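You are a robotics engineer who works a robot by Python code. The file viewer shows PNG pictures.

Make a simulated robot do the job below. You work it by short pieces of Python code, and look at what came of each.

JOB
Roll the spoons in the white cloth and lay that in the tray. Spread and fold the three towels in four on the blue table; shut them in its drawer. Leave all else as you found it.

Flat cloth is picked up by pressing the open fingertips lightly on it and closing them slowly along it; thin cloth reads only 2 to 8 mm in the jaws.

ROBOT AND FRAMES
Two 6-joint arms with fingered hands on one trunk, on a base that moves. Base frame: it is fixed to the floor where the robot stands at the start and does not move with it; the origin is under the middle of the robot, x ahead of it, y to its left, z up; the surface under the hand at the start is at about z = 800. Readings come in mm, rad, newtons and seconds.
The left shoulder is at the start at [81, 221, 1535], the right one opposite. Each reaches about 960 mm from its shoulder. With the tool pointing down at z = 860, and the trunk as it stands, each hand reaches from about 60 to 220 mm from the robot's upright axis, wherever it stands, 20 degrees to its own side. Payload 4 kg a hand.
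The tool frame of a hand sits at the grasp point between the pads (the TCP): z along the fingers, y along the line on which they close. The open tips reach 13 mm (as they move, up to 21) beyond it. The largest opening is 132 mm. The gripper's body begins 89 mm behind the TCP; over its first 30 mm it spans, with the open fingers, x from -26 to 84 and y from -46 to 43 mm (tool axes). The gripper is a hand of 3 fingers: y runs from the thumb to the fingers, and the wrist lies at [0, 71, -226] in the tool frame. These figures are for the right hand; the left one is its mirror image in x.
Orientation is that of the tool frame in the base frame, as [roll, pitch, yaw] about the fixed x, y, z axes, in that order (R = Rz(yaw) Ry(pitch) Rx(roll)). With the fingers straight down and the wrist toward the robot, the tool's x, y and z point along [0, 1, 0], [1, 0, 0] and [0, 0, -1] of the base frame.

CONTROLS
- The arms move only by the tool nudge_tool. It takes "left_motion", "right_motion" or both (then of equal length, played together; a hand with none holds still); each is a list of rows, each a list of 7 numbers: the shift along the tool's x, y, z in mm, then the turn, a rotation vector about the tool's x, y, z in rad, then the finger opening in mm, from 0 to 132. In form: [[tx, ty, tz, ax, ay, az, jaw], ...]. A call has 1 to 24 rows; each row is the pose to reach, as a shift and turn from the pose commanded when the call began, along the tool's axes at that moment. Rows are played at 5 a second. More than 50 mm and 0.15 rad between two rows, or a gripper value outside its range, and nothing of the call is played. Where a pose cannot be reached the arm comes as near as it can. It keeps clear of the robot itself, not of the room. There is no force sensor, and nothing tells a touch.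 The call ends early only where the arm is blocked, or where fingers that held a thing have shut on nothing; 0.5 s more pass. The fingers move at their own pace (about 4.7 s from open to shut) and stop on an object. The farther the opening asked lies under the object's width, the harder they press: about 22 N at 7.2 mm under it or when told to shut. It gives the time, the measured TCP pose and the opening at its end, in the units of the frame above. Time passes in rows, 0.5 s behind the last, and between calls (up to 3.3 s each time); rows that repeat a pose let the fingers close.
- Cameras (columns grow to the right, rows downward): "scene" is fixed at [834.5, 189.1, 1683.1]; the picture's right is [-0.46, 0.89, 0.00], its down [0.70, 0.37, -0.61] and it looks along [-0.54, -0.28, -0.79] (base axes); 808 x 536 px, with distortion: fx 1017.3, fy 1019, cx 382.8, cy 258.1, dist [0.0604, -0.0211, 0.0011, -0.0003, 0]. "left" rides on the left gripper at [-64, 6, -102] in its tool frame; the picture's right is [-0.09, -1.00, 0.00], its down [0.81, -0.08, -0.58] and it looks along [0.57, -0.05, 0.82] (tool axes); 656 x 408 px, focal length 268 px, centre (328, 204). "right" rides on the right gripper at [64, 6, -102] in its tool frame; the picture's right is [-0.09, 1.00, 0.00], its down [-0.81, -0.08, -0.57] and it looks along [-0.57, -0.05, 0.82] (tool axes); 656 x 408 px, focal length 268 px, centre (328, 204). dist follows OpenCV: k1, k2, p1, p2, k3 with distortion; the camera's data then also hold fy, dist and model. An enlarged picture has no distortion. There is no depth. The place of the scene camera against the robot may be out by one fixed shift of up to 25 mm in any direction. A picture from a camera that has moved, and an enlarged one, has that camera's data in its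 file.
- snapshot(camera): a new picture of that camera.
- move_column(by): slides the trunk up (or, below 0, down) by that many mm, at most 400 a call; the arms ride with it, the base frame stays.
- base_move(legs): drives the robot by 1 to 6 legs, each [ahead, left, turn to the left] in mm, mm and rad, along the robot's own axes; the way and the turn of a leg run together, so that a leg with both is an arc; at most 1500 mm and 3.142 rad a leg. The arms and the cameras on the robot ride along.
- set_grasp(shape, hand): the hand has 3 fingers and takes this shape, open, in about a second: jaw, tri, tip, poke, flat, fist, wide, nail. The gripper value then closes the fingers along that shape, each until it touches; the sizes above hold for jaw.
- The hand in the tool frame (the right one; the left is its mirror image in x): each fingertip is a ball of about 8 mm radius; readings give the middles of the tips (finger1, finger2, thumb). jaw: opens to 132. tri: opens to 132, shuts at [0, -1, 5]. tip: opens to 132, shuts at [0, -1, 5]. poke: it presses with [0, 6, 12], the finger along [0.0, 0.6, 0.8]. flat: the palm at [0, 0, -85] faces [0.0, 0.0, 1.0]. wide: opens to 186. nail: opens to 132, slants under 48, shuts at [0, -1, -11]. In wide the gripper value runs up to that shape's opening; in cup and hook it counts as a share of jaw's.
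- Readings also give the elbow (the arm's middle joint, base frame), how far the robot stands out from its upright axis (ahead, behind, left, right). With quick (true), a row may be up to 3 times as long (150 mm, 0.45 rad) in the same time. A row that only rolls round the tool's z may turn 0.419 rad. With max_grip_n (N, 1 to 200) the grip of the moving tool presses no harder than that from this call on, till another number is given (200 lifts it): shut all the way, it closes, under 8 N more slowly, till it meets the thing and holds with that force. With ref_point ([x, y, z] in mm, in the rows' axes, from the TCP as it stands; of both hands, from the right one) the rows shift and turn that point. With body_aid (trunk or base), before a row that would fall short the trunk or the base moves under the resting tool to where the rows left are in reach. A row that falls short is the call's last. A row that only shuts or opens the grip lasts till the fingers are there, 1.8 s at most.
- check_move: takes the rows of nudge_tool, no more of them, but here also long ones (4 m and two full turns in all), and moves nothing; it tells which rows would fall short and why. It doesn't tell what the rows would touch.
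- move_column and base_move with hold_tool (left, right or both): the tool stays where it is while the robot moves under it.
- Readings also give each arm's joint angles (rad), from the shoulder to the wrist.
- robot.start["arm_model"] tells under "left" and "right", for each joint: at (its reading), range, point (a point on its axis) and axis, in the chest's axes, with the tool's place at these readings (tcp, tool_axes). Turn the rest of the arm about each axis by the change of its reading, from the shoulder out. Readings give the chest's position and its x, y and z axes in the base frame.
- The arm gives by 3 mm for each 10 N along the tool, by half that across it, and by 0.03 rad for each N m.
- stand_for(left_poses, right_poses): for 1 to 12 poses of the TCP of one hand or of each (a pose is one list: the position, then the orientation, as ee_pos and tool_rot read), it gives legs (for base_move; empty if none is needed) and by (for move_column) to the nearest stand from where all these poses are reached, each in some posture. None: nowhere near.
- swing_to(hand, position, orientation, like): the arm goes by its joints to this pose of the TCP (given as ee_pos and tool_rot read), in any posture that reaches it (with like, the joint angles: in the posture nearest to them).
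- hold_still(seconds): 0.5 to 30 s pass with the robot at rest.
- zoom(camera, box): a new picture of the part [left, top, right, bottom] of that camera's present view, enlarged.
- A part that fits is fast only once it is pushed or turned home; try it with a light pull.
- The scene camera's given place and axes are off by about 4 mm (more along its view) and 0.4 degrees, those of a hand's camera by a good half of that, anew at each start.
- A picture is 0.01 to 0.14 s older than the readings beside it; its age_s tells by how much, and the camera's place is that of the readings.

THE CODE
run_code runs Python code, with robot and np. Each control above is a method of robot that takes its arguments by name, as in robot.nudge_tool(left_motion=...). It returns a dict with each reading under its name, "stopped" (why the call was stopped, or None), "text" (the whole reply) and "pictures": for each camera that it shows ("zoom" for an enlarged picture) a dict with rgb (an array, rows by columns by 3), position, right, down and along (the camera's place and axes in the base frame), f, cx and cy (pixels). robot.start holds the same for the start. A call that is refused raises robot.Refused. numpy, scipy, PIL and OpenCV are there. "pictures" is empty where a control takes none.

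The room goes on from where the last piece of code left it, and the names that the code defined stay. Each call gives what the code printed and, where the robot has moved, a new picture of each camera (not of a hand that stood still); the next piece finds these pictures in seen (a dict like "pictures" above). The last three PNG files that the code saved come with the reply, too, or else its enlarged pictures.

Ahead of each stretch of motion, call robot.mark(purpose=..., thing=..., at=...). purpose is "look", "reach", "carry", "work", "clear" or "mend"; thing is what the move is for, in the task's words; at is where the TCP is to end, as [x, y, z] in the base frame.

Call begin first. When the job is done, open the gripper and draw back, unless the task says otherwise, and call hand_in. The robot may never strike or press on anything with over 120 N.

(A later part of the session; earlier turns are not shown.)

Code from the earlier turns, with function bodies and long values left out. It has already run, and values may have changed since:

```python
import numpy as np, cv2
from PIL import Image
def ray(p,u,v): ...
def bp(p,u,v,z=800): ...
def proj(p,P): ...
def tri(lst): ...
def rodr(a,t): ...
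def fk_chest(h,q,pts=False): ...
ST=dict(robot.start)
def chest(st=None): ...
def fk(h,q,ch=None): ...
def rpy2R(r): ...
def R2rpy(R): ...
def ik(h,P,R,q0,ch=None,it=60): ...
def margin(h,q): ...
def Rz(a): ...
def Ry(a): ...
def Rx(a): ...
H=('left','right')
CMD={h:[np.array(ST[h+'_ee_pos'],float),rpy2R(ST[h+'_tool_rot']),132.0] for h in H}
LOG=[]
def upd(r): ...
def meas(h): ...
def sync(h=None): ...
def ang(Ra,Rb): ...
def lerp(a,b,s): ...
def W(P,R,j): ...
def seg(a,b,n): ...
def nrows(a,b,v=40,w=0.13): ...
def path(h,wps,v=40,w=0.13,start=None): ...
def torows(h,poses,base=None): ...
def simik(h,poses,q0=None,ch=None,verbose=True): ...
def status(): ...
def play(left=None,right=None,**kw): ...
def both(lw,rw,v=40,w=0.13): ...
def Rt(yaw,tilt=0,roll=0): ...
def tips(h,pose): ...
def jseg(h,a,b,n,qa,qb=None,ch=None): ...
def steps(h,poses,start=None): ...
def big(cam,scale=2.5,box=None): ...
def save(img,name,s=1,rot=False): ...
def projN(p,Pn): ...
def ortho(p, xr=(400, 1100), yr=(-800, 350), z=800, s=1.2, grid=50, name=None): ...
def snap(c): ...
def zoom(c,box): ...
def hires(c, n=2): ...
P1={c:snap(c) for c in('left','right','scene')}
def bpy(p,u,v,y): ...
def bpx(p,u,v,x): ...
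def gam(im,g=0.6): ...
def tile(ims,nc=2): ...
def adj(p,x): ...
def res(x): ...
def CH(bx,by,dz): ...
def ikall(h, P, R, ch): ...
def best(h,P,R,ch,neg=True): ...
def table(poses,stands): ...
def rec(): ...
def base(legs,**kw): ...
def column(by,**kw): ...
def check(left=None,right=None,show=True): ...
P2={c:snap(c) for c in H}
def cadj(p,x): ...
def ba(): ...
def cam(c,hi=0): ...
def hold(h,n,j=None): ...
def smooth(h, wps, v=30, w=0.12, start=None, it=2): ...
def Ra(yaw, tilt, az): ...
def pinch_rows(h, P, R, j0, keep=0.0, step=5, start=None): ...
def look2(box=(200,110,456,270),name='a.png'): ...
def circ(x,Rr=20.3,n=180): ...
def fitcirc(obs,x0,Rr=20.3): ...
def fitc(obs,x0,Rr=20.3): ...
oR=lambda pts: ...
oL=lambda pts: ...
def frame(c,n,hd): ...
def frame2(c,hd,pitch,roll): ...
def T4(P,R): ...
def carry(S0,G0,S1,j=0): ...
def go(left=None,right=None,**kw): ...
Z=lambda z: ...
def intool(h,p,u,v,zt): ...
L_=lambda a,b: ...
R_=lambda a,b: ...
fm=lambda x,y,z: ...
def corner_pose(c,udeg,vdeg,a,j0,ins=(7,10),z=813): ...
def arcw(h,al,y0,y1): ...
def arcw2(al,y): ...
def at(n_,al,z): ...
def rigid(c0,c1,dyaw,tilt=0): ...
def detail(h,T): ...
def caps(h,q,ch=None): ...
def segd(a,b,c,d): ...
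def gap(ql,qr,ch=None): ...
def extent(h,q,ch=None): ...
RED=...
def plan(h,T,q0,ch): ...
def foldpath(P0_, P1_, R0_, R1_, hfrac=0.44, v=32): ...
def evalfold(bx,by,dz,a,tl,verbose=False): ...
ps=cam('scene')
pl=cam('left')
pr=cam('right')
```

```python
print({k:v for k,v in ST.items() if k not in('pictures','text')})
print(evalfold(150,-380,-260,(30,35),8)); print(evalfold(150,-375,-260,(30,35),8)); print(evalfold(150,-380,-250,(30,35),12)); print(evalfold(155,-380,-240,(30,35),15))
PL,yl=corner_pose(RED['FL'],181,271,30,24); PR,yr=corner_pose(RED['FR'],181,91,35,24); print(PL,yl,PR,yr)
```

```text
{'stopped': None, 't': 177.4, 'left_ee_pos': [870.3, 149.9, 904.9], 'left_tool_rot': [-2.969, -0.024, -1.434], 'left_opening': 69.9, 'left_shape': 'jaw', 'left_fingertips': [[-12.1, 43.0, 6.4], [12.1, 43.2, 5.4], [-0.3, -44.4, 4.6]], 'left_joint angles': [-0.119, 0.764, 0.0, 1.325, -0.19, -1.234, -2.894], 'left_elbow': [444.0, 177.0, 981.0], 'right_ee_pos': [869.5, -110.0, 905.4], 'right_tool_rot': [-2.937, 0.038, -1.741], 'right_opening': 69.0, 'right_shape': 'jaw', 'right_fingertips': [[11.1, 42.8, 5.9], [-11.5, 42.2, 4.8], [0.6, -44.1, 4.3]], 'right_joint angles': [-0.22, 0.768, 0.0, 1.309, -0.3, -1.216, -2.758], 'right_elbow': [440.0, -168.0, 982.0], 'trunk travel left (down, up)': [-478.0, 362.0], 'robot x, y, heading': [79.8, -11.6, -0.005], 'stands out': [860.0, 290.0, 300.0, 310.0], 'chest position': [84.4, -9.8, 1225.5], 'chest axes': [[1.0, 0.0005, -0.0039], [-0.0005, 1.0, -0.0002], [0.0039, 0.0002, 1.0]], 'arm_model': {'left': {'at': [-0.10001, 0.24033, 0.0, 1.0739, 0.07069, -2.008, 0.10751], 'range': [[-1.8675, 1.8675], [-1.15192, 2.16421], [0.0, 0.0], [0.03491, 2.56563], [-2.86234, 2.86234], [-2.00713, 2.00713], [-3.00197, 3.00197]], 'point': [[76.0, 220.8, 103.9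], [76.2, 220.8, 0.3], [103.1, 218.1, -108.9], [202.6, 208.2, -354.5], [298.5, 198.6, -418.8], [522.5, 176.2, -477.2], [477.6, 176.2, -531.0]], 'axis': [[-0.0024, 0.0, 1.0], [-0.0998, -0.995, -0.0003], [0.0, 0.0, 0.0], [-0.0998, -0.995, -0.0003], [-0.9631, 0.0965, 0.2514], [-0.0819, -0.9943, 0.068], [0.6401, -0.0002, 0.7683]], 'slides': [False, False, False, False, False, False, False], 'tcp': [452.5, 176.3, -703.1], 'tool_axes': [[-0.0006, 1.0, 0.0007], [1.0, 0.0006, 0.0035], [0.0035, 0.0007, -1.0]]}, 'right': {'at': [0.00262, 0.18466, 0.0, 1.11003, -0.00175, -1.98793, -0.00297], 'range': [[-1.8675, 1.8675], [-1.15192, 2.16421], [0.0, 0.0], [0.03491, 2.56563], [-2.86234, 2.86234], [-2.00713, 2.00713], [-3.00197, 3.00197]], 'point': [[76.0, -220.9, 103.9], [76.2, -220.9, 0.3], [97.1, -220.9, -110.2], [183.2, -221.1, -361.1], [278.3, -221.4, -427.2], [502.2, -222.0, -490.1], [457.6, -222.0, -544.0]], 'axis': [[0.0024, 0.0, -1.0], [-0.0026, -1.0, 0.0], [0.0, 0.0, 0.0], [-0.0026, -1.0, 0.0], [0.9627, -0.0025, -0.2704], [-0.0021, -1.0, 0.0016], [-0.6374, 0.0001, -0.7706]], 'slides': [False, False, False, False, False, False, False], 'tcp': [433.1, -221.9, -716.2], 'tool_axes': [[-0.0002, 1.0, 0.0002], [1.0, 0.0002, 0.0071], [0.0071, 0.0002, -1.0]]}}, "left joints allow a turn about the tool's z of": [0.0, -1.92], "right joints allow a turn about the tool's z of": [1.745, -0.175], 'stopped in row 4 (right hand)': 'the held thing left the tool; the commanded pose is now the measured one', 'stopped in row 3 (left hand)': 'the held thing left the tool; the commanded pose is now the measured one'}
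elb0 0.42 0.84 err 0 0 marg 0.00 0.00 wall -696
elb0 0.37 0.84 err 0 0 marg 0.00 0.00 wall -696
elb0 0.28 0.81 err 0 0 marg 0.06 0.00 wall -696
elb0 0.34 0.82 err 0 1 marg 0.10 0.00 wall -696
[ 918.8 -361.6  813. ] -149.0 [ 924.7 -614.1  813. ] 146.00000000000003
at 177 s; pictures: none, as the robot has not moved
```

```python
np.set_printoptions(linewidth=200,suppress=True,precision=2)
evalfold(150,-380,-260,(30,35),8,True)
```

```text
[[-0.35, 0.97, 0.0, 0.6, -0.53, -1.18, -2.14], [-0.36, 0.9, 0.0, 0.78, -0.52, -1.28, -2.19], [-0.37, 0.85, 0.0, 0.93, -0.51, -1.36, -2.23], [-0.38, 0.81, 0.0, 1.07, -0.51, -1.45, -2.27], [-0.39, 0.76, 0.0, 1.21, -0.52, -1.53, -2.3], [-0.41, 0.73, 0.0, 1.33, -0.53, -1.61, -2.33], [-0.42, 0.7, 0.0, 1.46, -0.54, -1.68, -2.37], [-0.44, 0.66, 0.0, 1.58, -0.57, -1.76, -2.4], [-0.47, 0.63, 0.0, 1.7, -0.59, -1.83, -2.43], [-0.5, 0.59, 0.0, 1.81, -0.63, -1.9, -2.45], [-0.54, 0.55, 0.0, 1.93, -0.67, -1.96, -2.48], [-0.58, 0.49, 0.0, 2.02, -0.71, -1.98, -2.48], [-0.62, 0.42, 0.0, 2.11, -0.75, -2.0, -2.47], [-0.67, 0.34, 0.0, 2.17, -0.77, -2.0, -2.43], [-0.71, 0.26, 0.0, 2.22, -0.8, -1.99, -2.39], [-0.76, 0.18, 0.0, 2.26, -0.82, -1.97, -2.33], [-0.8, 0.11, 0.0, 2.27, -0.83, -1.95, -2.27], [-0.85, 0.04, 0.0, 2.29, -0.84, -1.92, -2.2], [-0.88, -0.01, 0.0, 2.28, -0.84, -1.9, -2.13], [-0.91, -0.06, 0.0, 2.27, -0.85, -1.87, -2.07], [-0.93, -0.1, 0.0, 2.25, -0.84, -1.84, -2.01], [-0.94, -0.12, 0.0, 2.22, -0.84, -1.81, -1.97]] [[-0.03, 0.8, 0.0, 0.93, -0.39, -1.2, -2.47], [-0.03, 0.76, 0.0, 1.05, -0.38, -1.27, -2.5], [-0.03, 0.72, 0.0, 1.17, -0.37, -1.34, -2.53], [-0.03, 0.69, 0.0, 1.28, -0.37, -1.42, -2.56], [-0.03, 0.65, 0.0, 1.41, -0.37, -1.49, -2.59], [-0.03, 0.62, 0.0, 1.53, -0.37, -1.57, -2.62], [-0.04, 0.6, 0.0, 1.64, -0.37, -1.64, -2.65], [-0.04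, 0.56, 0.0, 1.77, -0.38, -1.71, -2.68], [-0.04, 0.53, 0.0, 1.89, -0.38, -1.79, -2.71], [-0.04, 0.49, 0.0, 2.01, -0.39, -1.85, -2.73], [-0.04, 0.45, 0.0, 2.13, -0.41, -1.91, -2.76], [-0.05, 0.38, 0.0, 2.24, -0.41, -1.93, -2.77], [-0.05, 0.29, 0.0, 2.34, -0.42, -1.93, -2.77], [-0.05, 0.19, 0.0, 2.41, -0.42, -1.9, -2.76], [-0.06, 0.09, 0.0, 2.48, -0.42, -1.85, -2.74], [-0.06, -0.02, 0.0, 2.52, -0.41, -1.78, -2.7], [-0.07, -0.13, 0.0, 2.55, -0.41, -1.7, -2.67], [-0.07, -0.23, 0.0, 2.56, -0.41, -1.62, -2.63], [-0.07, -0.31, 0.0, 2.56, -0.42, -1.53, -2.59], [-0.08, -0.39, 0.0, 2.54, -0.42, -1.45, -2.55], [-0.08, -0.44, 0.0, 2.52, -0.43, -1.38, -2.51], [-0.08, -0.47, 0.0, 2.49, -0.44, -1.32, -2.48]]
at 177 s; pictures: none, as the robot has not moved
```

```python
robot.mark(purpose='reach',thing='red towel, far corners',at=[919,-362,813])
column(49)
for h in H: CMD[h][2]=70
off=np.array([150-79.8,-380+11.6,0])
L=path('left',[W(PL-off+[-6,0,75],Ra(yl,3,yl),28)],v=30,w=0.1); Rr=path('right',[W(PR-off+[-6,0,75],Ra(yr,3,yr),28)],v=30,w=0.1)
L,Rr=both([L[-1]],[Rr[-1]],v=28,w=0.1)
go(L,Rr,max_grip_n=18)
print(ST['stands out'])
```

```text
column None [84.9, -9.8, 1274.6]
left n 6 err 0.0 0.000 margin 0.22 maxstep 0.14 q [-0.36, 0.97, 0.0, 0.79, -0.5, -1.34, -2.23]
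right n 6 err 0.0 0.000 margin 0.29 maxstep 0.06 q [-0.03, 0.83, 0.0, 1.05, -0.37, -1.35, -2.54]
left [842.4   6.3 888.8] cmd [842.6    6.76 888.  ] dang 0.003 open 28.5 q [-0.36, 0.955, 0.0, 0.82, -0.506, -1.361, -2.239]
right [ 848.3 -246.6  888.7] cmd [ 848.54 -245.66  888.  ] dang 0.005 open 29.8 q [-0.028, 0.817, 0.0, 1.086, -0.368, -1.358, -2.545]
t 180.6 base [79.7, -11.6, -0.005] chest [84.6, -10.4, 1274.6]
[830.0, 290.0, 310.0, 320.0]
at 181 s; pictures: scene, right, left
```

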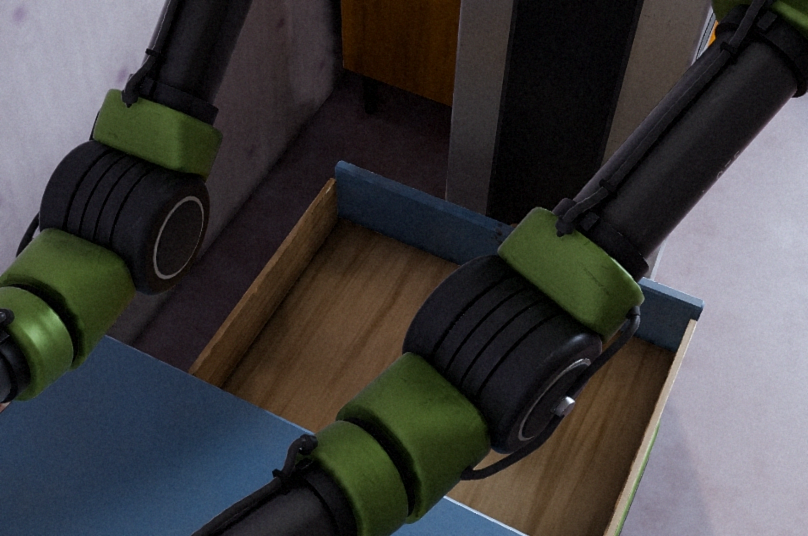

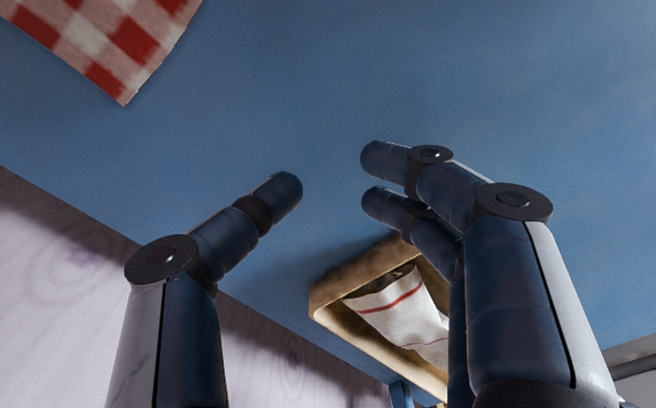

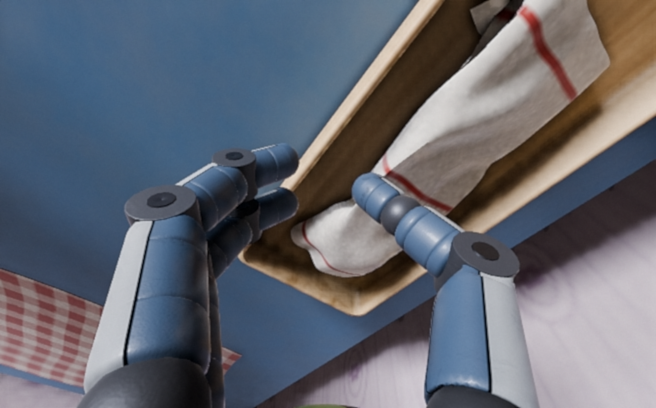

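```python
base([[2,-325,0],[69,-37,0.005]])
for h in H: CMD[h][2]=28
status(); print(ST['stands out'])
pl=cam('left',2); pr=cam('right',2)
save(tile([ortho(pl,(820,1060),(-520,-260),802,2.5,20),ortho(pr,(820,1060),(-740,-480),802,2.5,20)]),'a.png')
```

```text
base None [150.8, -369.8, 0.008]
left [ 913.9 -349.5  888.6] cmd [ 913.9 -349.5  888.6] dang 0.000 open 27.4 q [-0.358, 0.955, 0.0, 0.817, -0.506, -1.358, -2.239]
right [ 920.5 -602.7  889.1] cmd [ 920.5 -602.7  889.1] dang 0.000 open 27.6 q [-0.028, 0.817, 0.0, 1.086, -0.368, -1.36, -2.545]
t 184.3 base [150.8, -369.8, 0.008] chest [155.8, -370.6, 1274.6]
[830.0, 290.0, 310.0, 320.0]
at 184 s; pictures: scene, right, left, a.png
```

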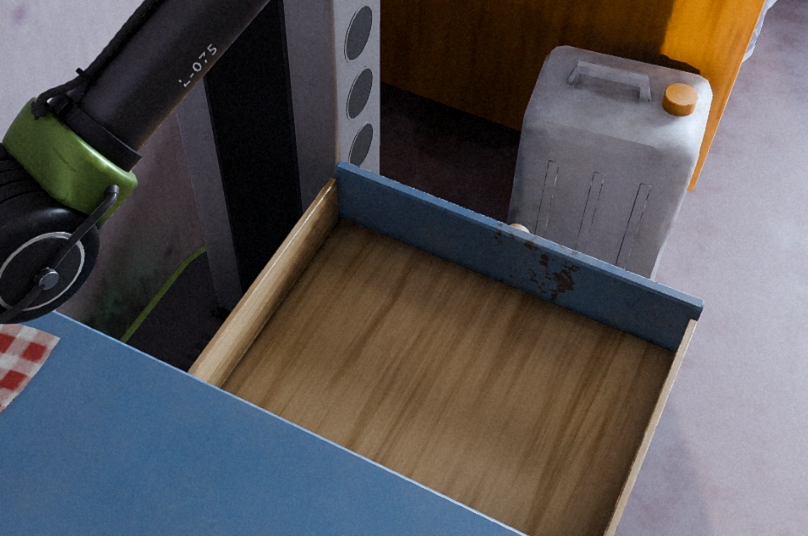

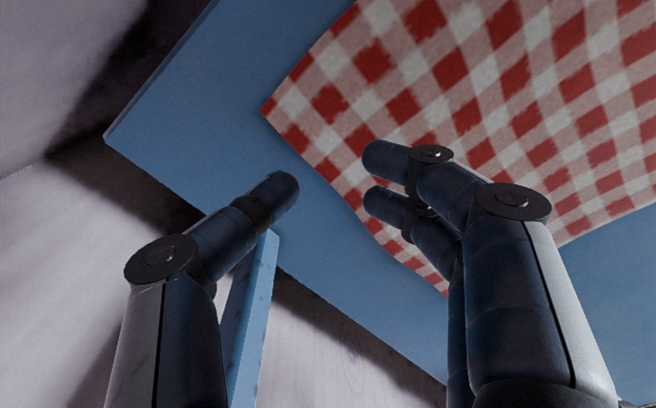

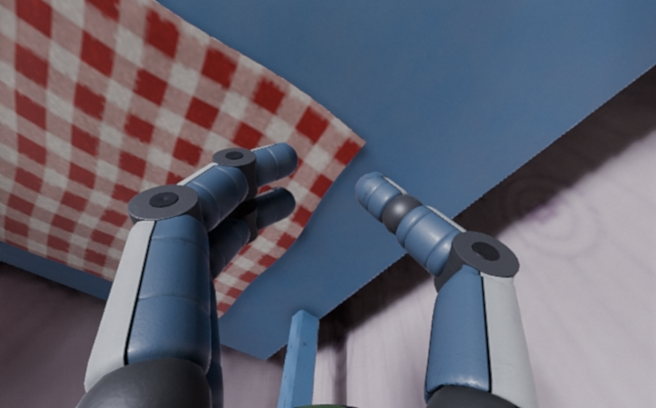

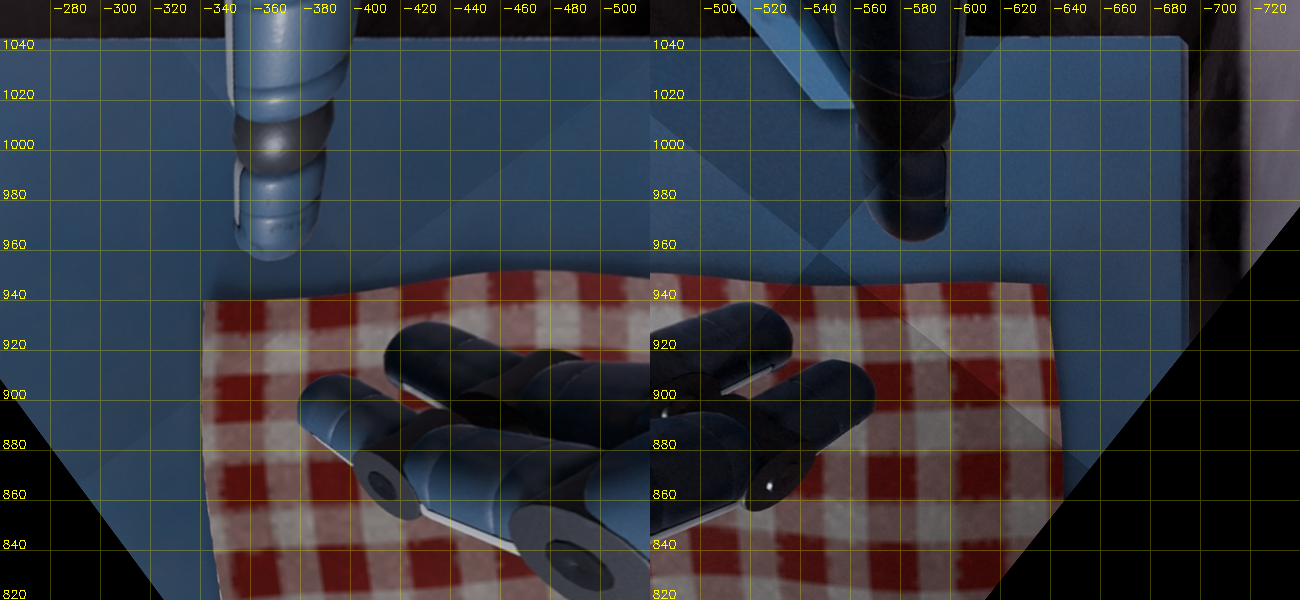

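```python
RED['FL']=np.array([940,-341.5,802.]); RED['FR']=np.array([946.5,-638,802.])
PL,yl=corner_pose(RED['FL'],181,271,30,24,z=812); PR,yr=corner_pose(RED['FR'],181,91,35,24,z=812)
RL=Ra(yl,3,yl); RR=Ra(yr,3,yr)
pL=pinch_rows('left',PL,RL,24,keep=-1,step=4); pR=pinch_rows('right',PR,RR,24,keep=-1,step=4)
print(PL,PR,pL[-1][0],pR[-1][0])
TL=foldpath(pL[-1][0],[505,-372,822],RL,Ra(yl,8,0)); TR=foldpath(pR[-1][0],[510,-624,822],RR,Ra(yr,8,0))
print(len(TL),len(TR))
A=[W(PL,RL,24)]+TL; B=[W(PR,RR,24)]+TR
r=robot.check_move(left_motion=torows('left',A),right_motion=torows('right',B)); print(r['text'])
qa,wa=simik('left',A); qb,wb=simik('right',B)
print([gap(a,b) for a,b in zip(qa,qb)][::4]); print(min(extent('right',q)[0][1] for q in qb))
```

```text
[ 915.6  -362.18  812.  ] [ 922.33 -616.66  812.  ] [ 906.17 -367.84  812.  ] [ 913.21 -610.51  812.  ]
21 21
every row is in reach
left fingertips at the last pose, as now bent (base frame): [[481.0, -372.0, 812.0], [493.0, -393.0, 814.0], [525.0, -360.0, 820.0]]
right fingertips at the last pose, as now bent (base frame): [[486.0, -621.0, 813.0], [500.0, -601.0, 814.0], [530.0, -636.0, 820.0]]
left n 22 err 0.0 0.000 margin 0.01 maxstep 0.44 q [-0.96, -0.09, 0.0, 2.19, -0.85, -1.82, -1.96]
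right n 22 err 0.0 0.000 margin 0.01 maxstep 0.21 q [-0.03, -0.47, 0.0, 2.49, -0.41, -1.3, -2.52]
[(np.float64(61.61153219794787), 'wrist', 'wrist'), (np.float64(47.41735177793845), 'wrist', 'wrist'), (np.float64(45.84430135954264), 'wrist', 'wrist'), (np.float64(44.69381177828177), 'wrist', 'wrist'), (np.float64(45.0466555571854), 'wrist', 'wrist'), (np.float64(47.23199874182387), 'wrist', 'wrist')]
-695.3630027029885
at 184 s; pictures: scene
```

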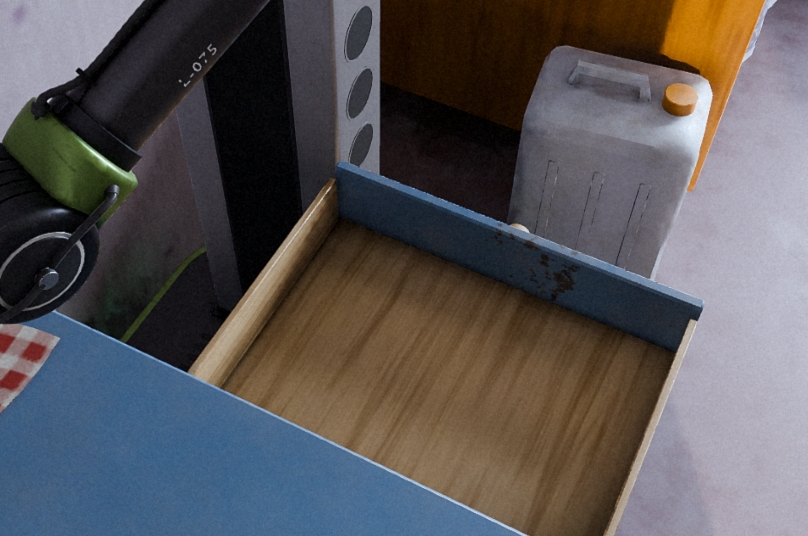

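```python
robot.mark(purpose='reach',thing='red towel, far corners',at=PL.tolist())
def descend(h,P,R,j,zs=(48,26,12,4,0)):
    a=CMD[h]; out=[]; dz=a[0][2]-P[2]
    for z in zs:
        if z>=dz-5: continue
        s=min(1,(dz-z)/max(dz-12,1)); w=lerp(a,W(P,R,j),s); w[0][2]=P[2]+z; out.append(w)
    return out
go(descend('left',PL,RL,24)+pL, descend('right',PR,RR,24)+pR, max_grip_n=18)
look2()
```

```text
left n 12 err 0.0 0.000 margin 0.34 maxstep 0.14 q [-0.38, 0.99, 0.0, 0.52, -0.55, -1.15, -2.08]
right n 12 err 0.0 0.000 margin 0.48 maxstep 0.08 q [-0.02, 0.77, 0.0, 0.94, -0.38, -1.19, -2.48]
left [ 907.1 -368.3  812.4] cmd [ 906.17 -367.84  812.  ] dang 0.003 open 10.8 q [-0.386, 0.972, 0.0, 0.562, -0.55, -1.162, -2.096]
right [ 914.  -610.7  815.1] cmd [ 913.21 -610.51  812.  ] dang 0.003 open 0.0 q [-0.016, 0.759, 0.0, 0.972, -0.384, -1.203, -2.482]
t 187.3 base [150.7, -369.8, 0.008] chest [155.2, -370.9, 1274.7]
at 187 s; pictures: scene, right, left, a.png
```

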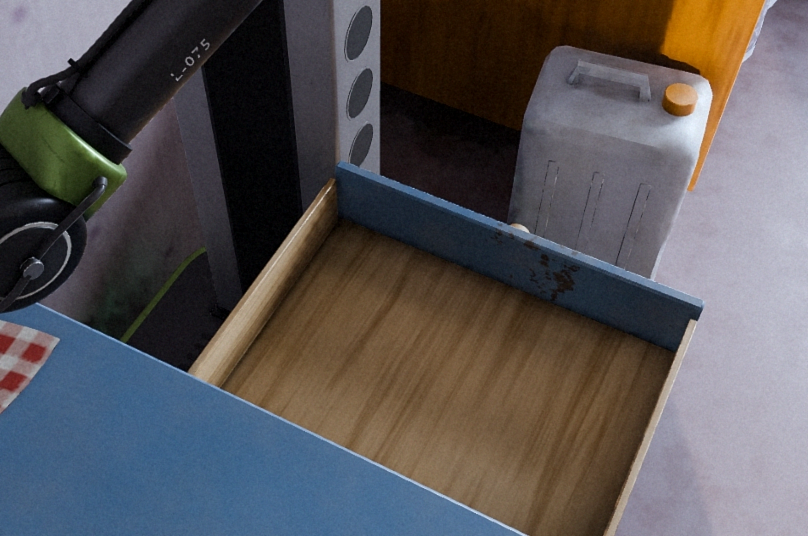

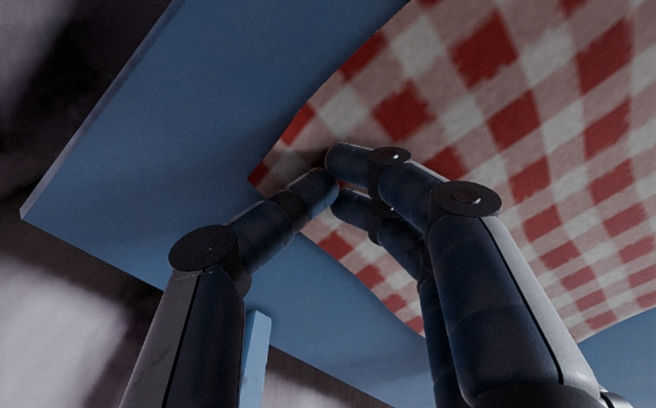

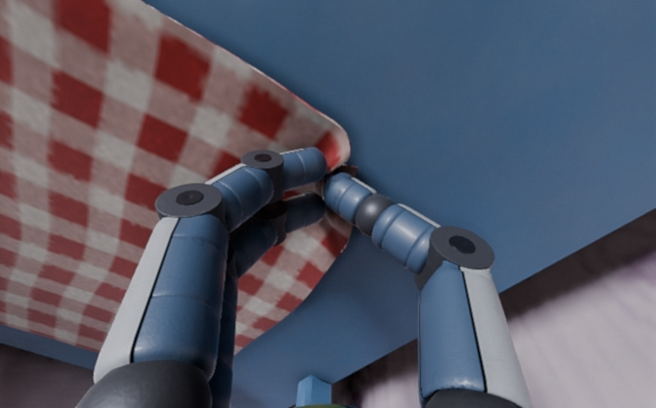

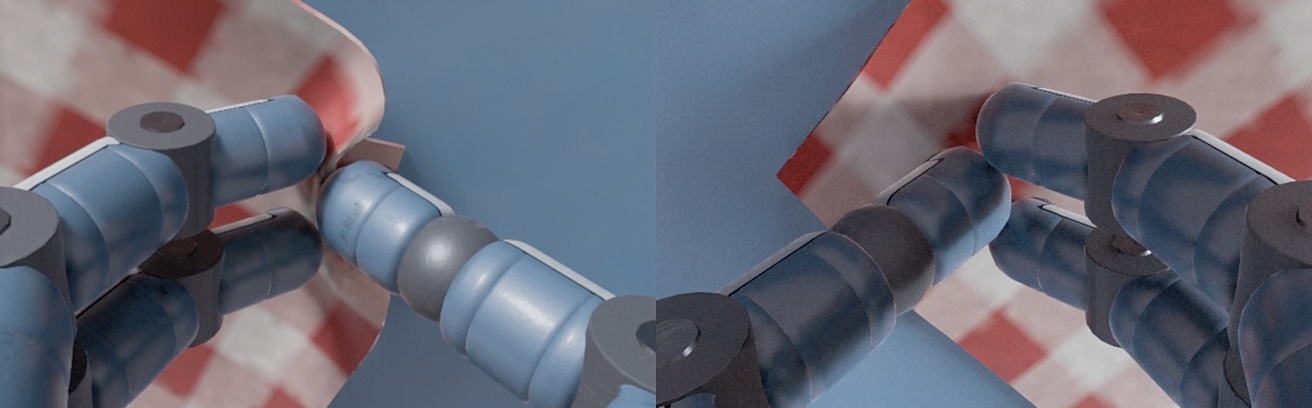

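```python
for h in H:
    P,R=meas(h); print(h,ST[h+'_fingertips'],[ (P+R@np.array(t)).round(1).tolist() for t in ST[h+'_fingertips']])
pl=cam('left',2); pr=cam('right',2)
save(tile([ortho(pl,(820,1000),(-480,-280),802,3,20),ortho(pr,(820,1000),(-700,-500),802,3,20)]),'a.png')
print(LOG[-1])
```

```text
left [[-11.8, 8.7, 3.0], [12.1, 7.2, 2.9], [0.3, -7.1, 0.0]] [[893.5, -362.7, 809.9], [907.0, -382.5, 809.9], [913.3, -364.9, 812.0]]
right [[11.4, 4.7, 6.5], [-11.8, 4.9, 6.0], [-1.1, -5.2, 3.9]] [[903.4, -617.3, 808.8], [916.3, -598.0, 809.4], [918.8, -612.6, 810.9]]
t: 187.3
left_ee_pos: [907.1, -368.3, 812.4]
left_tool_rot: [3.089, 0.0, -1.033]
left_opening: 10.8
left_shape: jaw
left_fingertips: [[-11.8, 8.7, 3.0], [12.1, 7.2, 2.9], [0.3, -7.1, 0.0]]
left_joint angles: [-0.386, 0.972, 0.0, 0.562, -0.55, -1.162, -2.096]
left_elbow: [537.0, -272.0, 1095.0]
right_ee_pos: [914.0, -610.7, 815.1]
right_tool_rot: [3.091, 0.0, -2.166]
right_opening: 0.0
right_shape: jaw
right_fingertips: [[11.4, 4.7, 6.5], [-11.8, 4.9, 6.0], [-1.1, -5.2, 3.9]]
right_joint angles: [-0.016, 0.759, 0.0, 0.972, -0.384, -1.203, -2.482]
right_elbow: [518.0, -584.0, 1029.0]
left joints allow a turn about the tool's z of: [0.698, -0.175]
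right joints allow a turn about the tool's z of: [0.698, -0.349]
trunk travel left (down, up): [-527.0, 313.0]
robot x, y, heading: [150.7, -369.8, 0.008]
stands out: [820.0, 290.0, 310.0, 320.0]
chest position: [155.2, -370.9, 1274.7]
chest axes: [[1.0, 0.0057, -0.0031], [-0.0057, 1.0, 0.0006], [0.0031, -0.0005, 1.0]]
at 187 s; pictures: a.png
```

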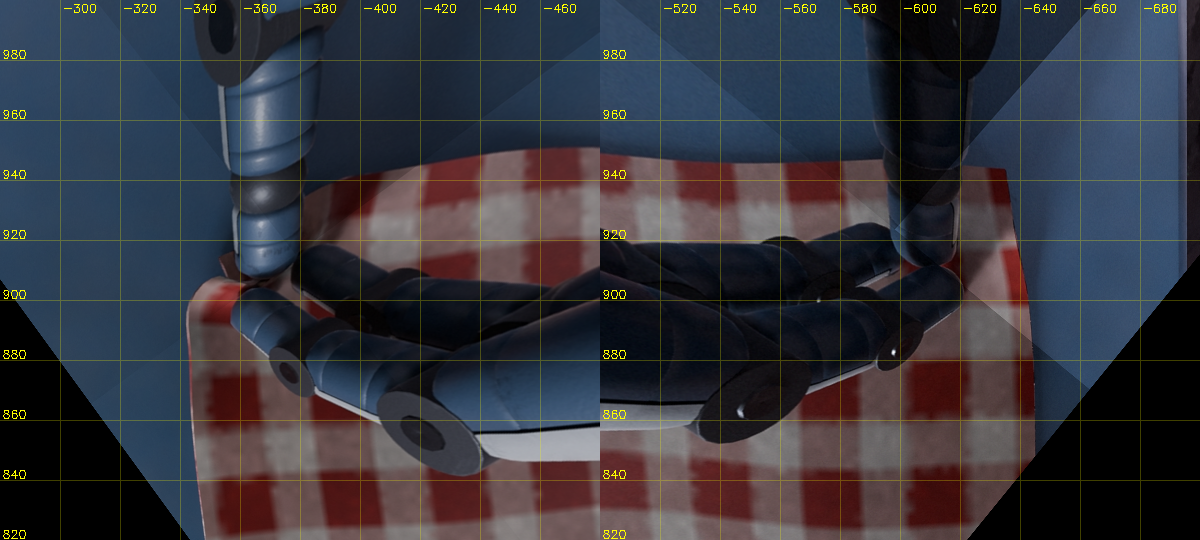

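```python
RED['FR']=np.array([944,-635.5,802.])
PR,yr=corner_pose(RED['FR'],181,91,35,24,ins=(9,11),z=812.5); RR=Ra(yr,6.5,yr)
robot.mark(purpose='mend',thing='red towel, far right corner',at=PR.tolist())
P0r=CMD['right'][0]
T=[W(P0r+[0,0,10],CMD['right'][1],6),W((P0r+PR)/2+[0,0,13],lerp(CMD['right'],W(PR,RR,0),0.6)[1],16),W(PR+[0,0,11],RR,24),W(PR+[0,0,7],RR,24),W(PR+[0,0,3],RR,24),W(PR,RR,24)]
pR=pinch_rows('right',PR,RR,24,keep=-1,step=4)
go(None,T+pR,max_grip_n=18)
look2()
for h in H:
    P,R=meas(h); print(h,ST[h+'_fingertips'],[ (P+R@np.array(t)).round(1).tolist() for t in ST[h+'_fingertips']])
```

```text
right n 13 err 0.0 0.000 margin 0.50 maxstep 0.06 q [-0.01, 0.8, 0.0, 0.9, -0.34, -1.22, -2.49]
left [ 907.5 -368.2  812.9] cmd [ 906.17 -367.84  812.  ] dang 0.003 open 8.0 q [-0.386, 0.972, 0.0, 0.564, -0.548, -1.166, -2.098]
right [ 909.5 -607.5  812.4] cmd [ 908.69 -607.04  812.5 ] dang 0.003 open 8.7 q [-0.009, 0.785, 0.0, 0.927, -0.344, -1.23, -2.498]
t 190.1 base [150.7, -369.7, 0.008] chest [155.8, -371.0, 1274.6]
left [[-12.2, 8.6, 4.1], [11.4, 6.2, 2.8], [0.1, -7.0, 1.0]] [[893.7, -362.2, 809.3], [907.9, -381.2, 810.4], [913.5, -364.7, 811.5]]
right [[11.9, 7.4, 2.9], [-12.6, 3.5, 0.9], [0.0, -4.6, -0.8]] [[896.5, -613.1, 810.4], [913.6, -595.1, 811.9], [913.4, -610.1, 812.7]]
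at 190 s; pictures: scene, right, a.png
```

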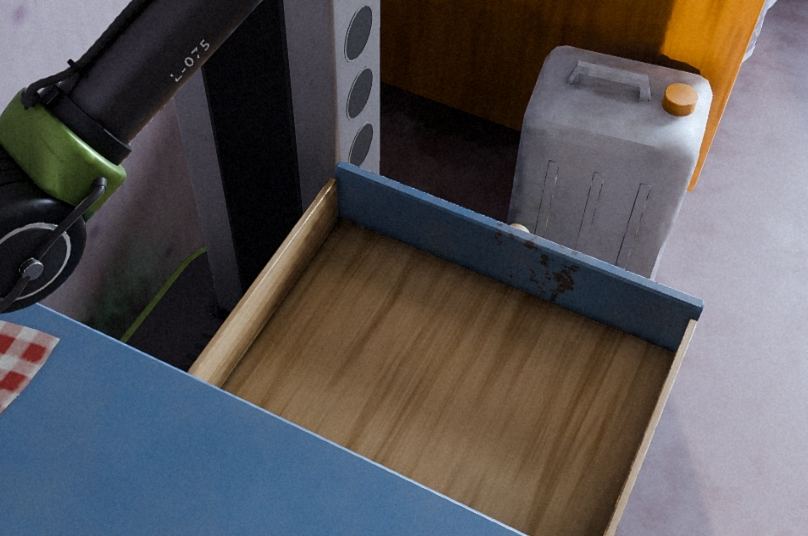

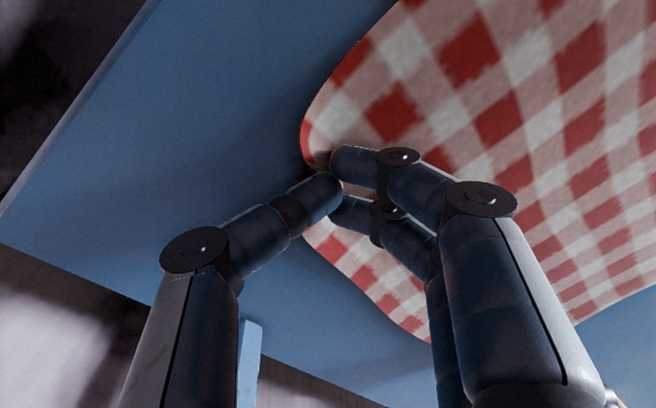

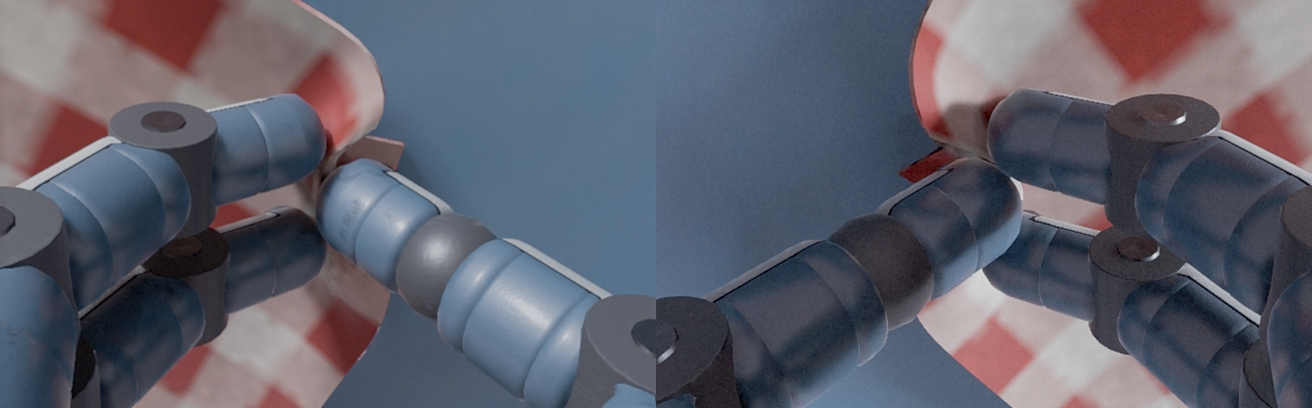

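```python
TL=foldpath(CMD['left'][0],[505,-376,824],RL,Ra(yl,9,0)); TR=foldpath(CMD['right'][0],[511,-619,824],RR,Ra(yr,9,0))
print(len(TL),len(TR))
robot.mark(purpose='work',thing='red towel, first fold',at=[505,-376,824])
go(TL,TR)
pl=cam('left',2); pr=cam('right',2); ps=cam('scene')
save(tile([ortho(pl,(430,760),(-530,-270),803,2.4,20),ortho(pr,(430,760),(-720,-460),803,2.4,20)]),'a.png')
```

```text
21 21
left n 21 err 0.0 0.000 margin 0.02 maxstep 0.16 q [-0.98, -0.09, 0.0, 2.19, -0.86, -1.82, -1.95]
right n 21 err 0.0 0.000 margin 0.00 maxstep 0.13 q [-0.06, -0.48, 0.0, 2.5, -0.43, -1.3, -2.49]
STOPPED stopped in row 21 (left hand): the held thing left the tool; the commanded pose is now the measured one
t: 194.8
left_ee_pos: [503.9, -376.0, 824.5]
left_tool_rot: [-3.005, -0.085, -1.036]
left_opening: 0.0
left_shape: jaw
left_fingertips: [[-12.1, 2.5, 4.0], [12.5, 3.0, 4.1], [0.2, -2.8, 2.0]]
left_joint angles: [-0.983, -0.094, 0.0, 2.194, -0.866, -1.824, -1.944]
left_elbow: [231.0, -151.0, 898.0]
right_ee_pos: [510.3, -619.1, 823.5]
right_tool_rot: [-3.012, 0.087, -2.158]
right_opening: 2.9
right_shape: jaw
right_fingertips: [[12.1, 6.5, 3.0], [-12.1, 3.3, 3.4], [0.4, -2.9, 0.2]]
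right_joint angles: [-0.056, -0.483, 0.0, 2.498, -0.428, -1.293, -2.492]
right_elbow: [92.0, -599.0, 925.0]
left joints allow a turn about the tool's z of: [1.047, -0.175]
right joints allow a turn about the tool's z of: [1.047, -0.349]
trunk travel left (down, up): [-527.0, 313.0]
robot x, y, heading: [150.7, -369.8, 0.008]
stands out: [400.0, 290.0, 320.0, 330.0]
chest position: [152.0, -370.7, 1274.6]
chest axes: [[1.0, 0.0058, -0.0006], [-0.0058, 1.0, 0.0004], [0.0006, -0.0004, 1.0]]
stopped in row 21 (left hand): the held thing left the tool; the commanded pose is now the measured one
left [ 503.9 -376.   824.5] cmd [ 505. -376.  824.] dang 0.005 open 0.0 q [-0.983, -0.094, 0.0, 2.194, -0.866, -1.824, -1.944]
right [ 510.3 -619.1  823.5] cmd [ 511. -619.  824.] dang 0.001 open 2.9 q [-0.056, -0.483, 0.0, 2.498, -0.428, -1.293, -2.492]
t 194.8 base [150.7, -369.8, 0.008] chest [152.0, -370.7, 1274.6]
Traceback (most recent call last):
  File "code97", line 4, in <module>
    go(TL,TR)
    ~~^^^^^^^
  File "code50", line 6, in go
    sync(); raise RuntimeError('stopped: '+str(r['stopped']))
            ^^^^^^^^^^^^^^^^^^^^^^^^^^^^^^^^^^^^^^^^^^^^^^^^^
RuntimeError: stopped: stopped in row 21 (left hand): the held thing left the tool; the commanded pose is now the measured one
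at 195 s; pictures: scene, right, left
```

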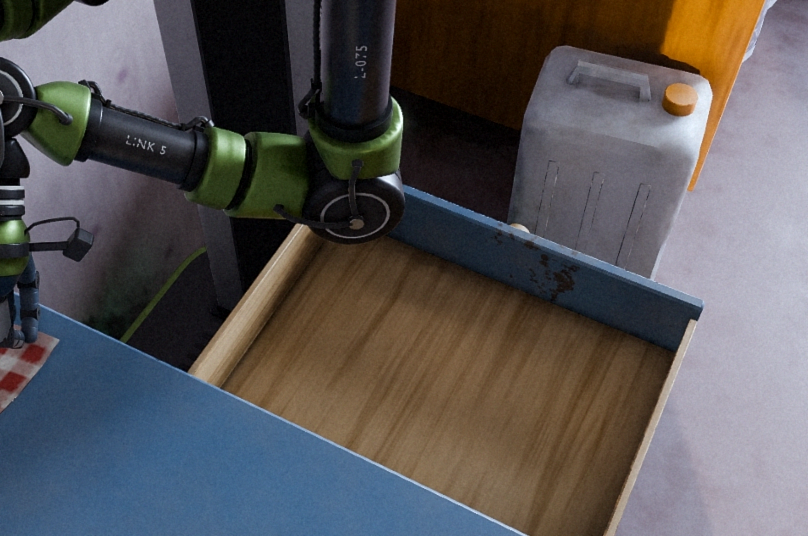

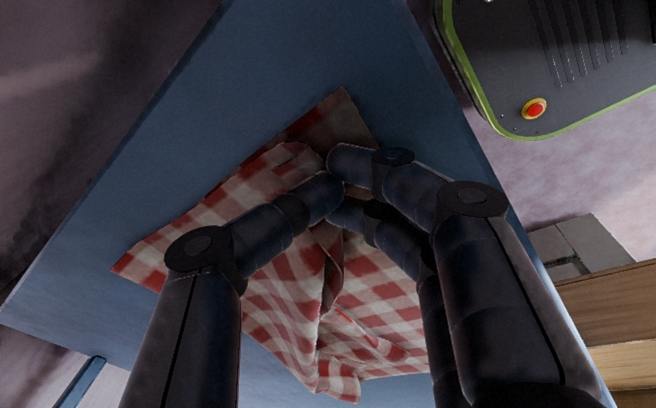

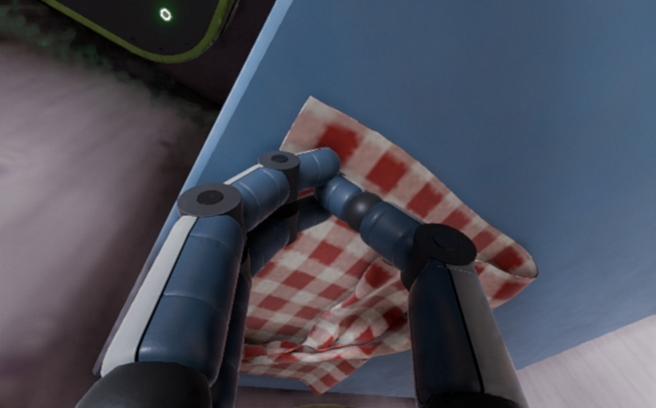

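```python
pl=cam('left',3); pr=cam('right',3); ps=cam('scene',2)
a=ortho(pl,(430,800),(-700,-280),805,2.2,0); b=ortho(pr,(430,800),(-700,-280),805,2.2,0)
save(gam(pl['rgb']),'b.png',0.7); save(gam(pr['rgb']),'c.png',0.7)
save(tile([gam(ortho(pl,(430,800),(-700,-280),805,2,50)),gam(ortho(pr,(430,800),(-700,-280),805,2,50))]),'a.png')
```

```text
at 195 s; pictures: b.png, c.png, a.png
```

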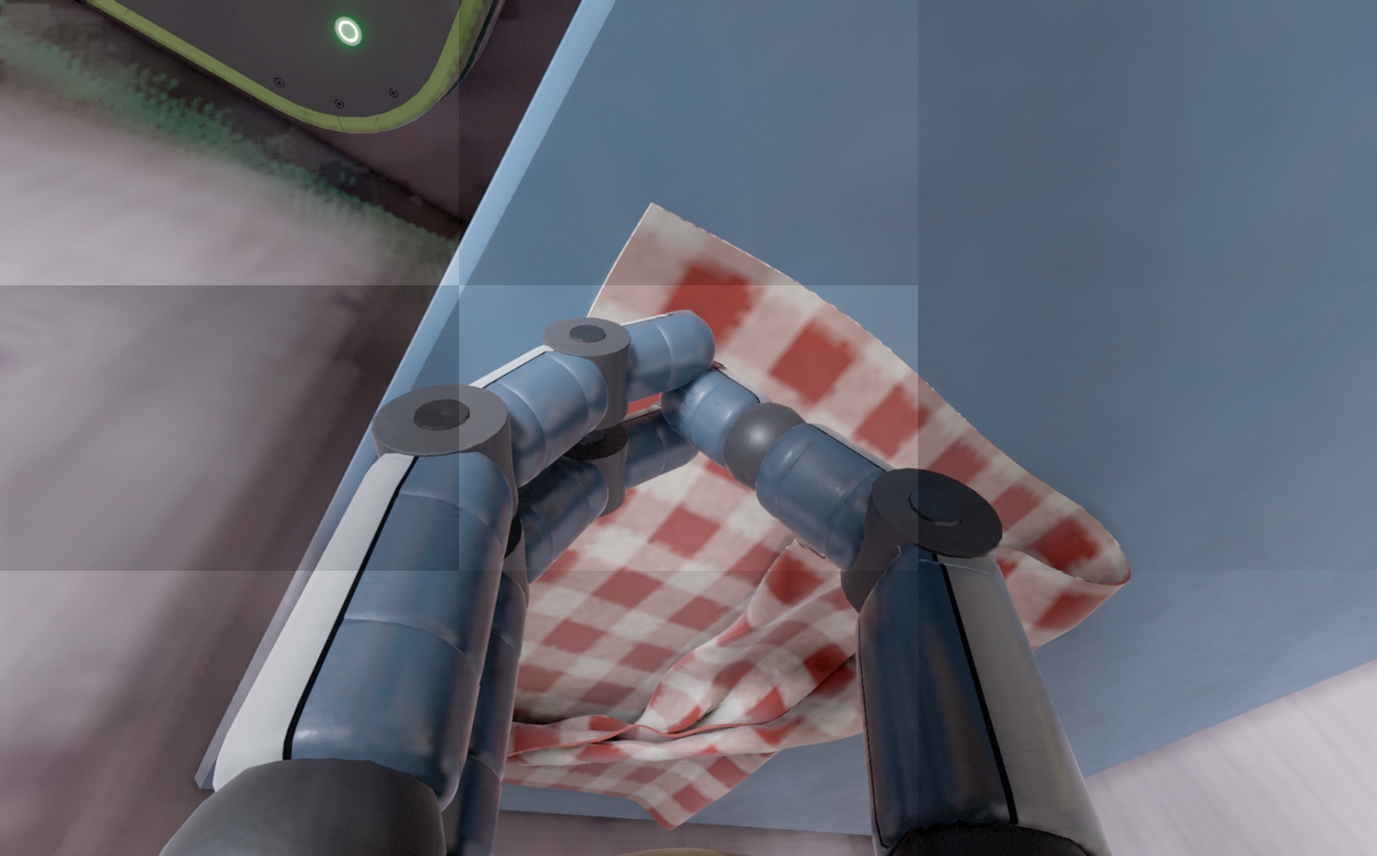

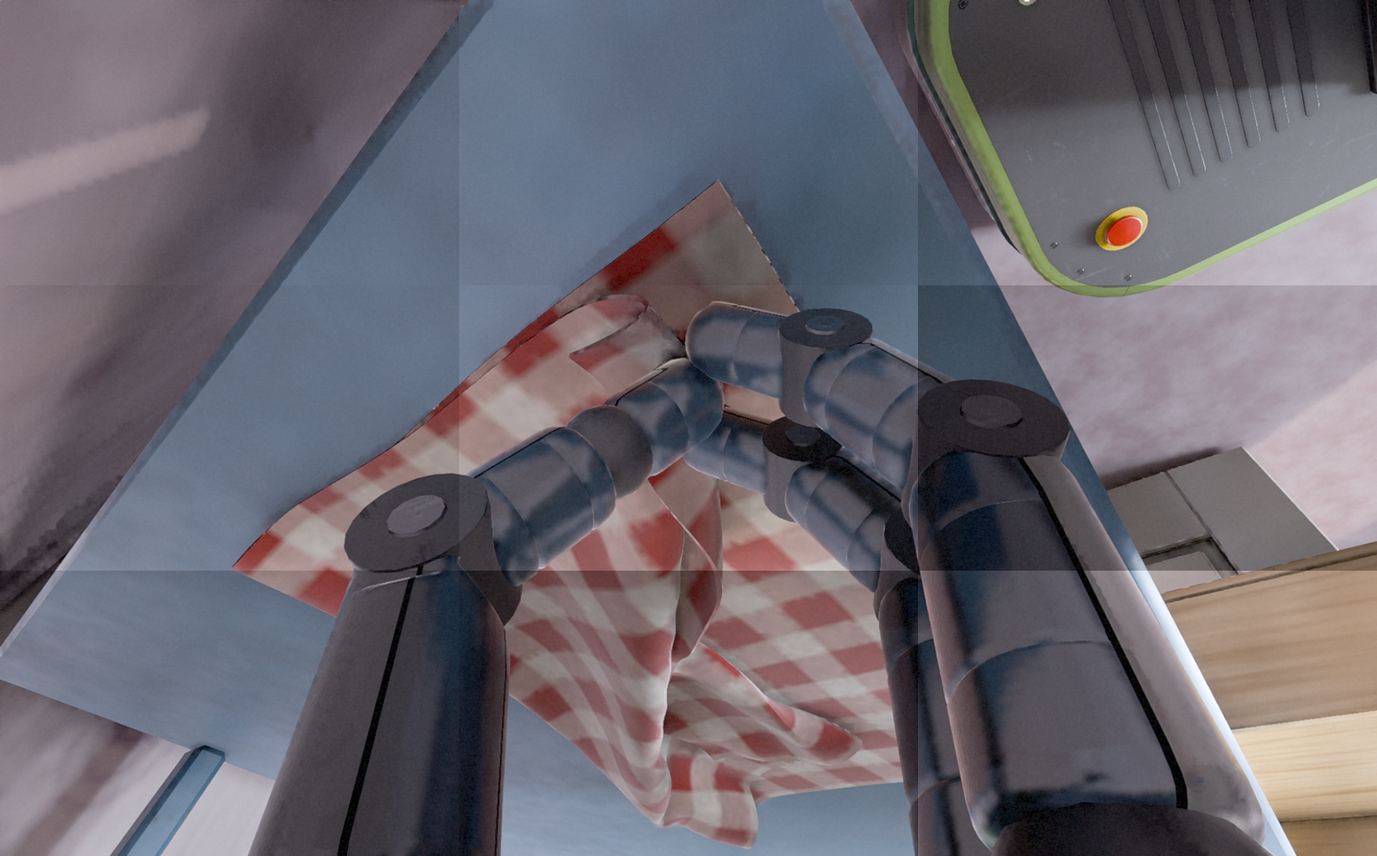

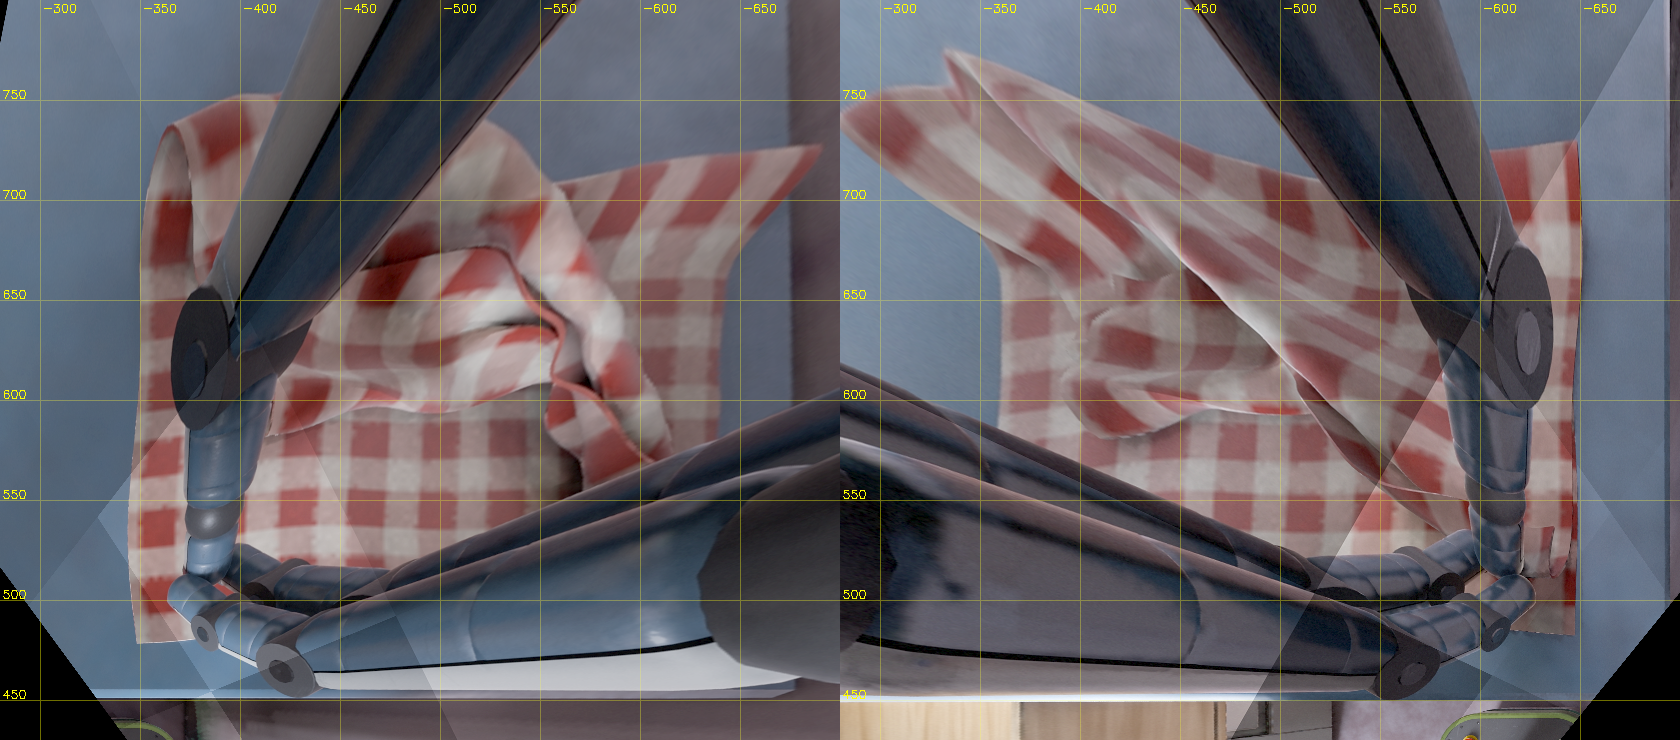

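```python
status()
CMD['right'][2]=0; CMD['left'][2]=0
robot.mark(purpose='mend',thing='red towel, dropped left corner',at=[640,-420,915])
T=smooth('left',[W([520,-380,875],Ra(yl,7,0),14),W([640,-420,915],Ra(yl,0,0),32)],v=32,w=0.1)
qa,_=simik('left',T); print([gap(a,np.array(ST['right_joint angles'])) for a in qa][::2])
go(T,None)
pl=cam('left',3); pr=cam('right',2)
save(gam(pl['rgb']),'b.png',0.7)
save(tile([gam(ortho(pl,(470,800),(-680,-300),810,2.2,50)),gam(ortho(pr,(470,800),(-680,-300),810,2.2,50))]),'a.png')
```

```text
left [ 503.9 -376.   824.5] cmd [ 503.9 -376.   824.5] dang 0.000 open 0.0 q [-0.983, -0.094, 0.0, 2.194, -0.866, -1.824, -1.944]
right [ 510.3 -619.1  823.5] cmd [ 510.3 -619.1  823.5] dang 0.000 open 2.9 q [-0.056, -0.483, 0.0, 2.498, -0.428, -1.293, -2.492]
t 194.8 base [150.7, -369.8, 0.008] chest [152.0, -370.7, 1274.6]
left n 7 err 0.0 0.000 margin 0.07 maxstep 0.09 q [-0.72, 0.41, 0.0, 1.87, -0.71, -1.93, -2.26]
[(np.float64(37.05007401914713), 'wrist', 'wrist'), (np.float64(43.79501330196018), 'wrist', 'wrist'), (np.float64(68.21877318369047), 'wrist', 'wrist'), (np.float64(101.86049482445122), 'fore', 'wrist')]
left n 7 err 0.0 0.000 margin 0.07 maxstep 0.09 q [-0.72, 0.41, 0.0, 1.87, -0.71, -1.93, -2.26]
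left [ 640.1 -419.9  914.6] cmd [ 640. -420.  915.] dang 0.004 open 30.6 q [-0.726, 0.403, 0.0, 1.887, -0.712, -1.937, -2.265]
right [ 510.6 -619.5  823.6] cmd [ 510.3 -619.1  823.5] dang 0.002 open 2.9 q [-0.056, -0.485, 0.0, 2.499, -0.428, -1.293, -2.492]
t 196.8 base [150.7, -369.8, 0.008] chest [152.9, -371.1, 1274.6]
at 197 s; pictures: scene, left, b.png, a.png
```

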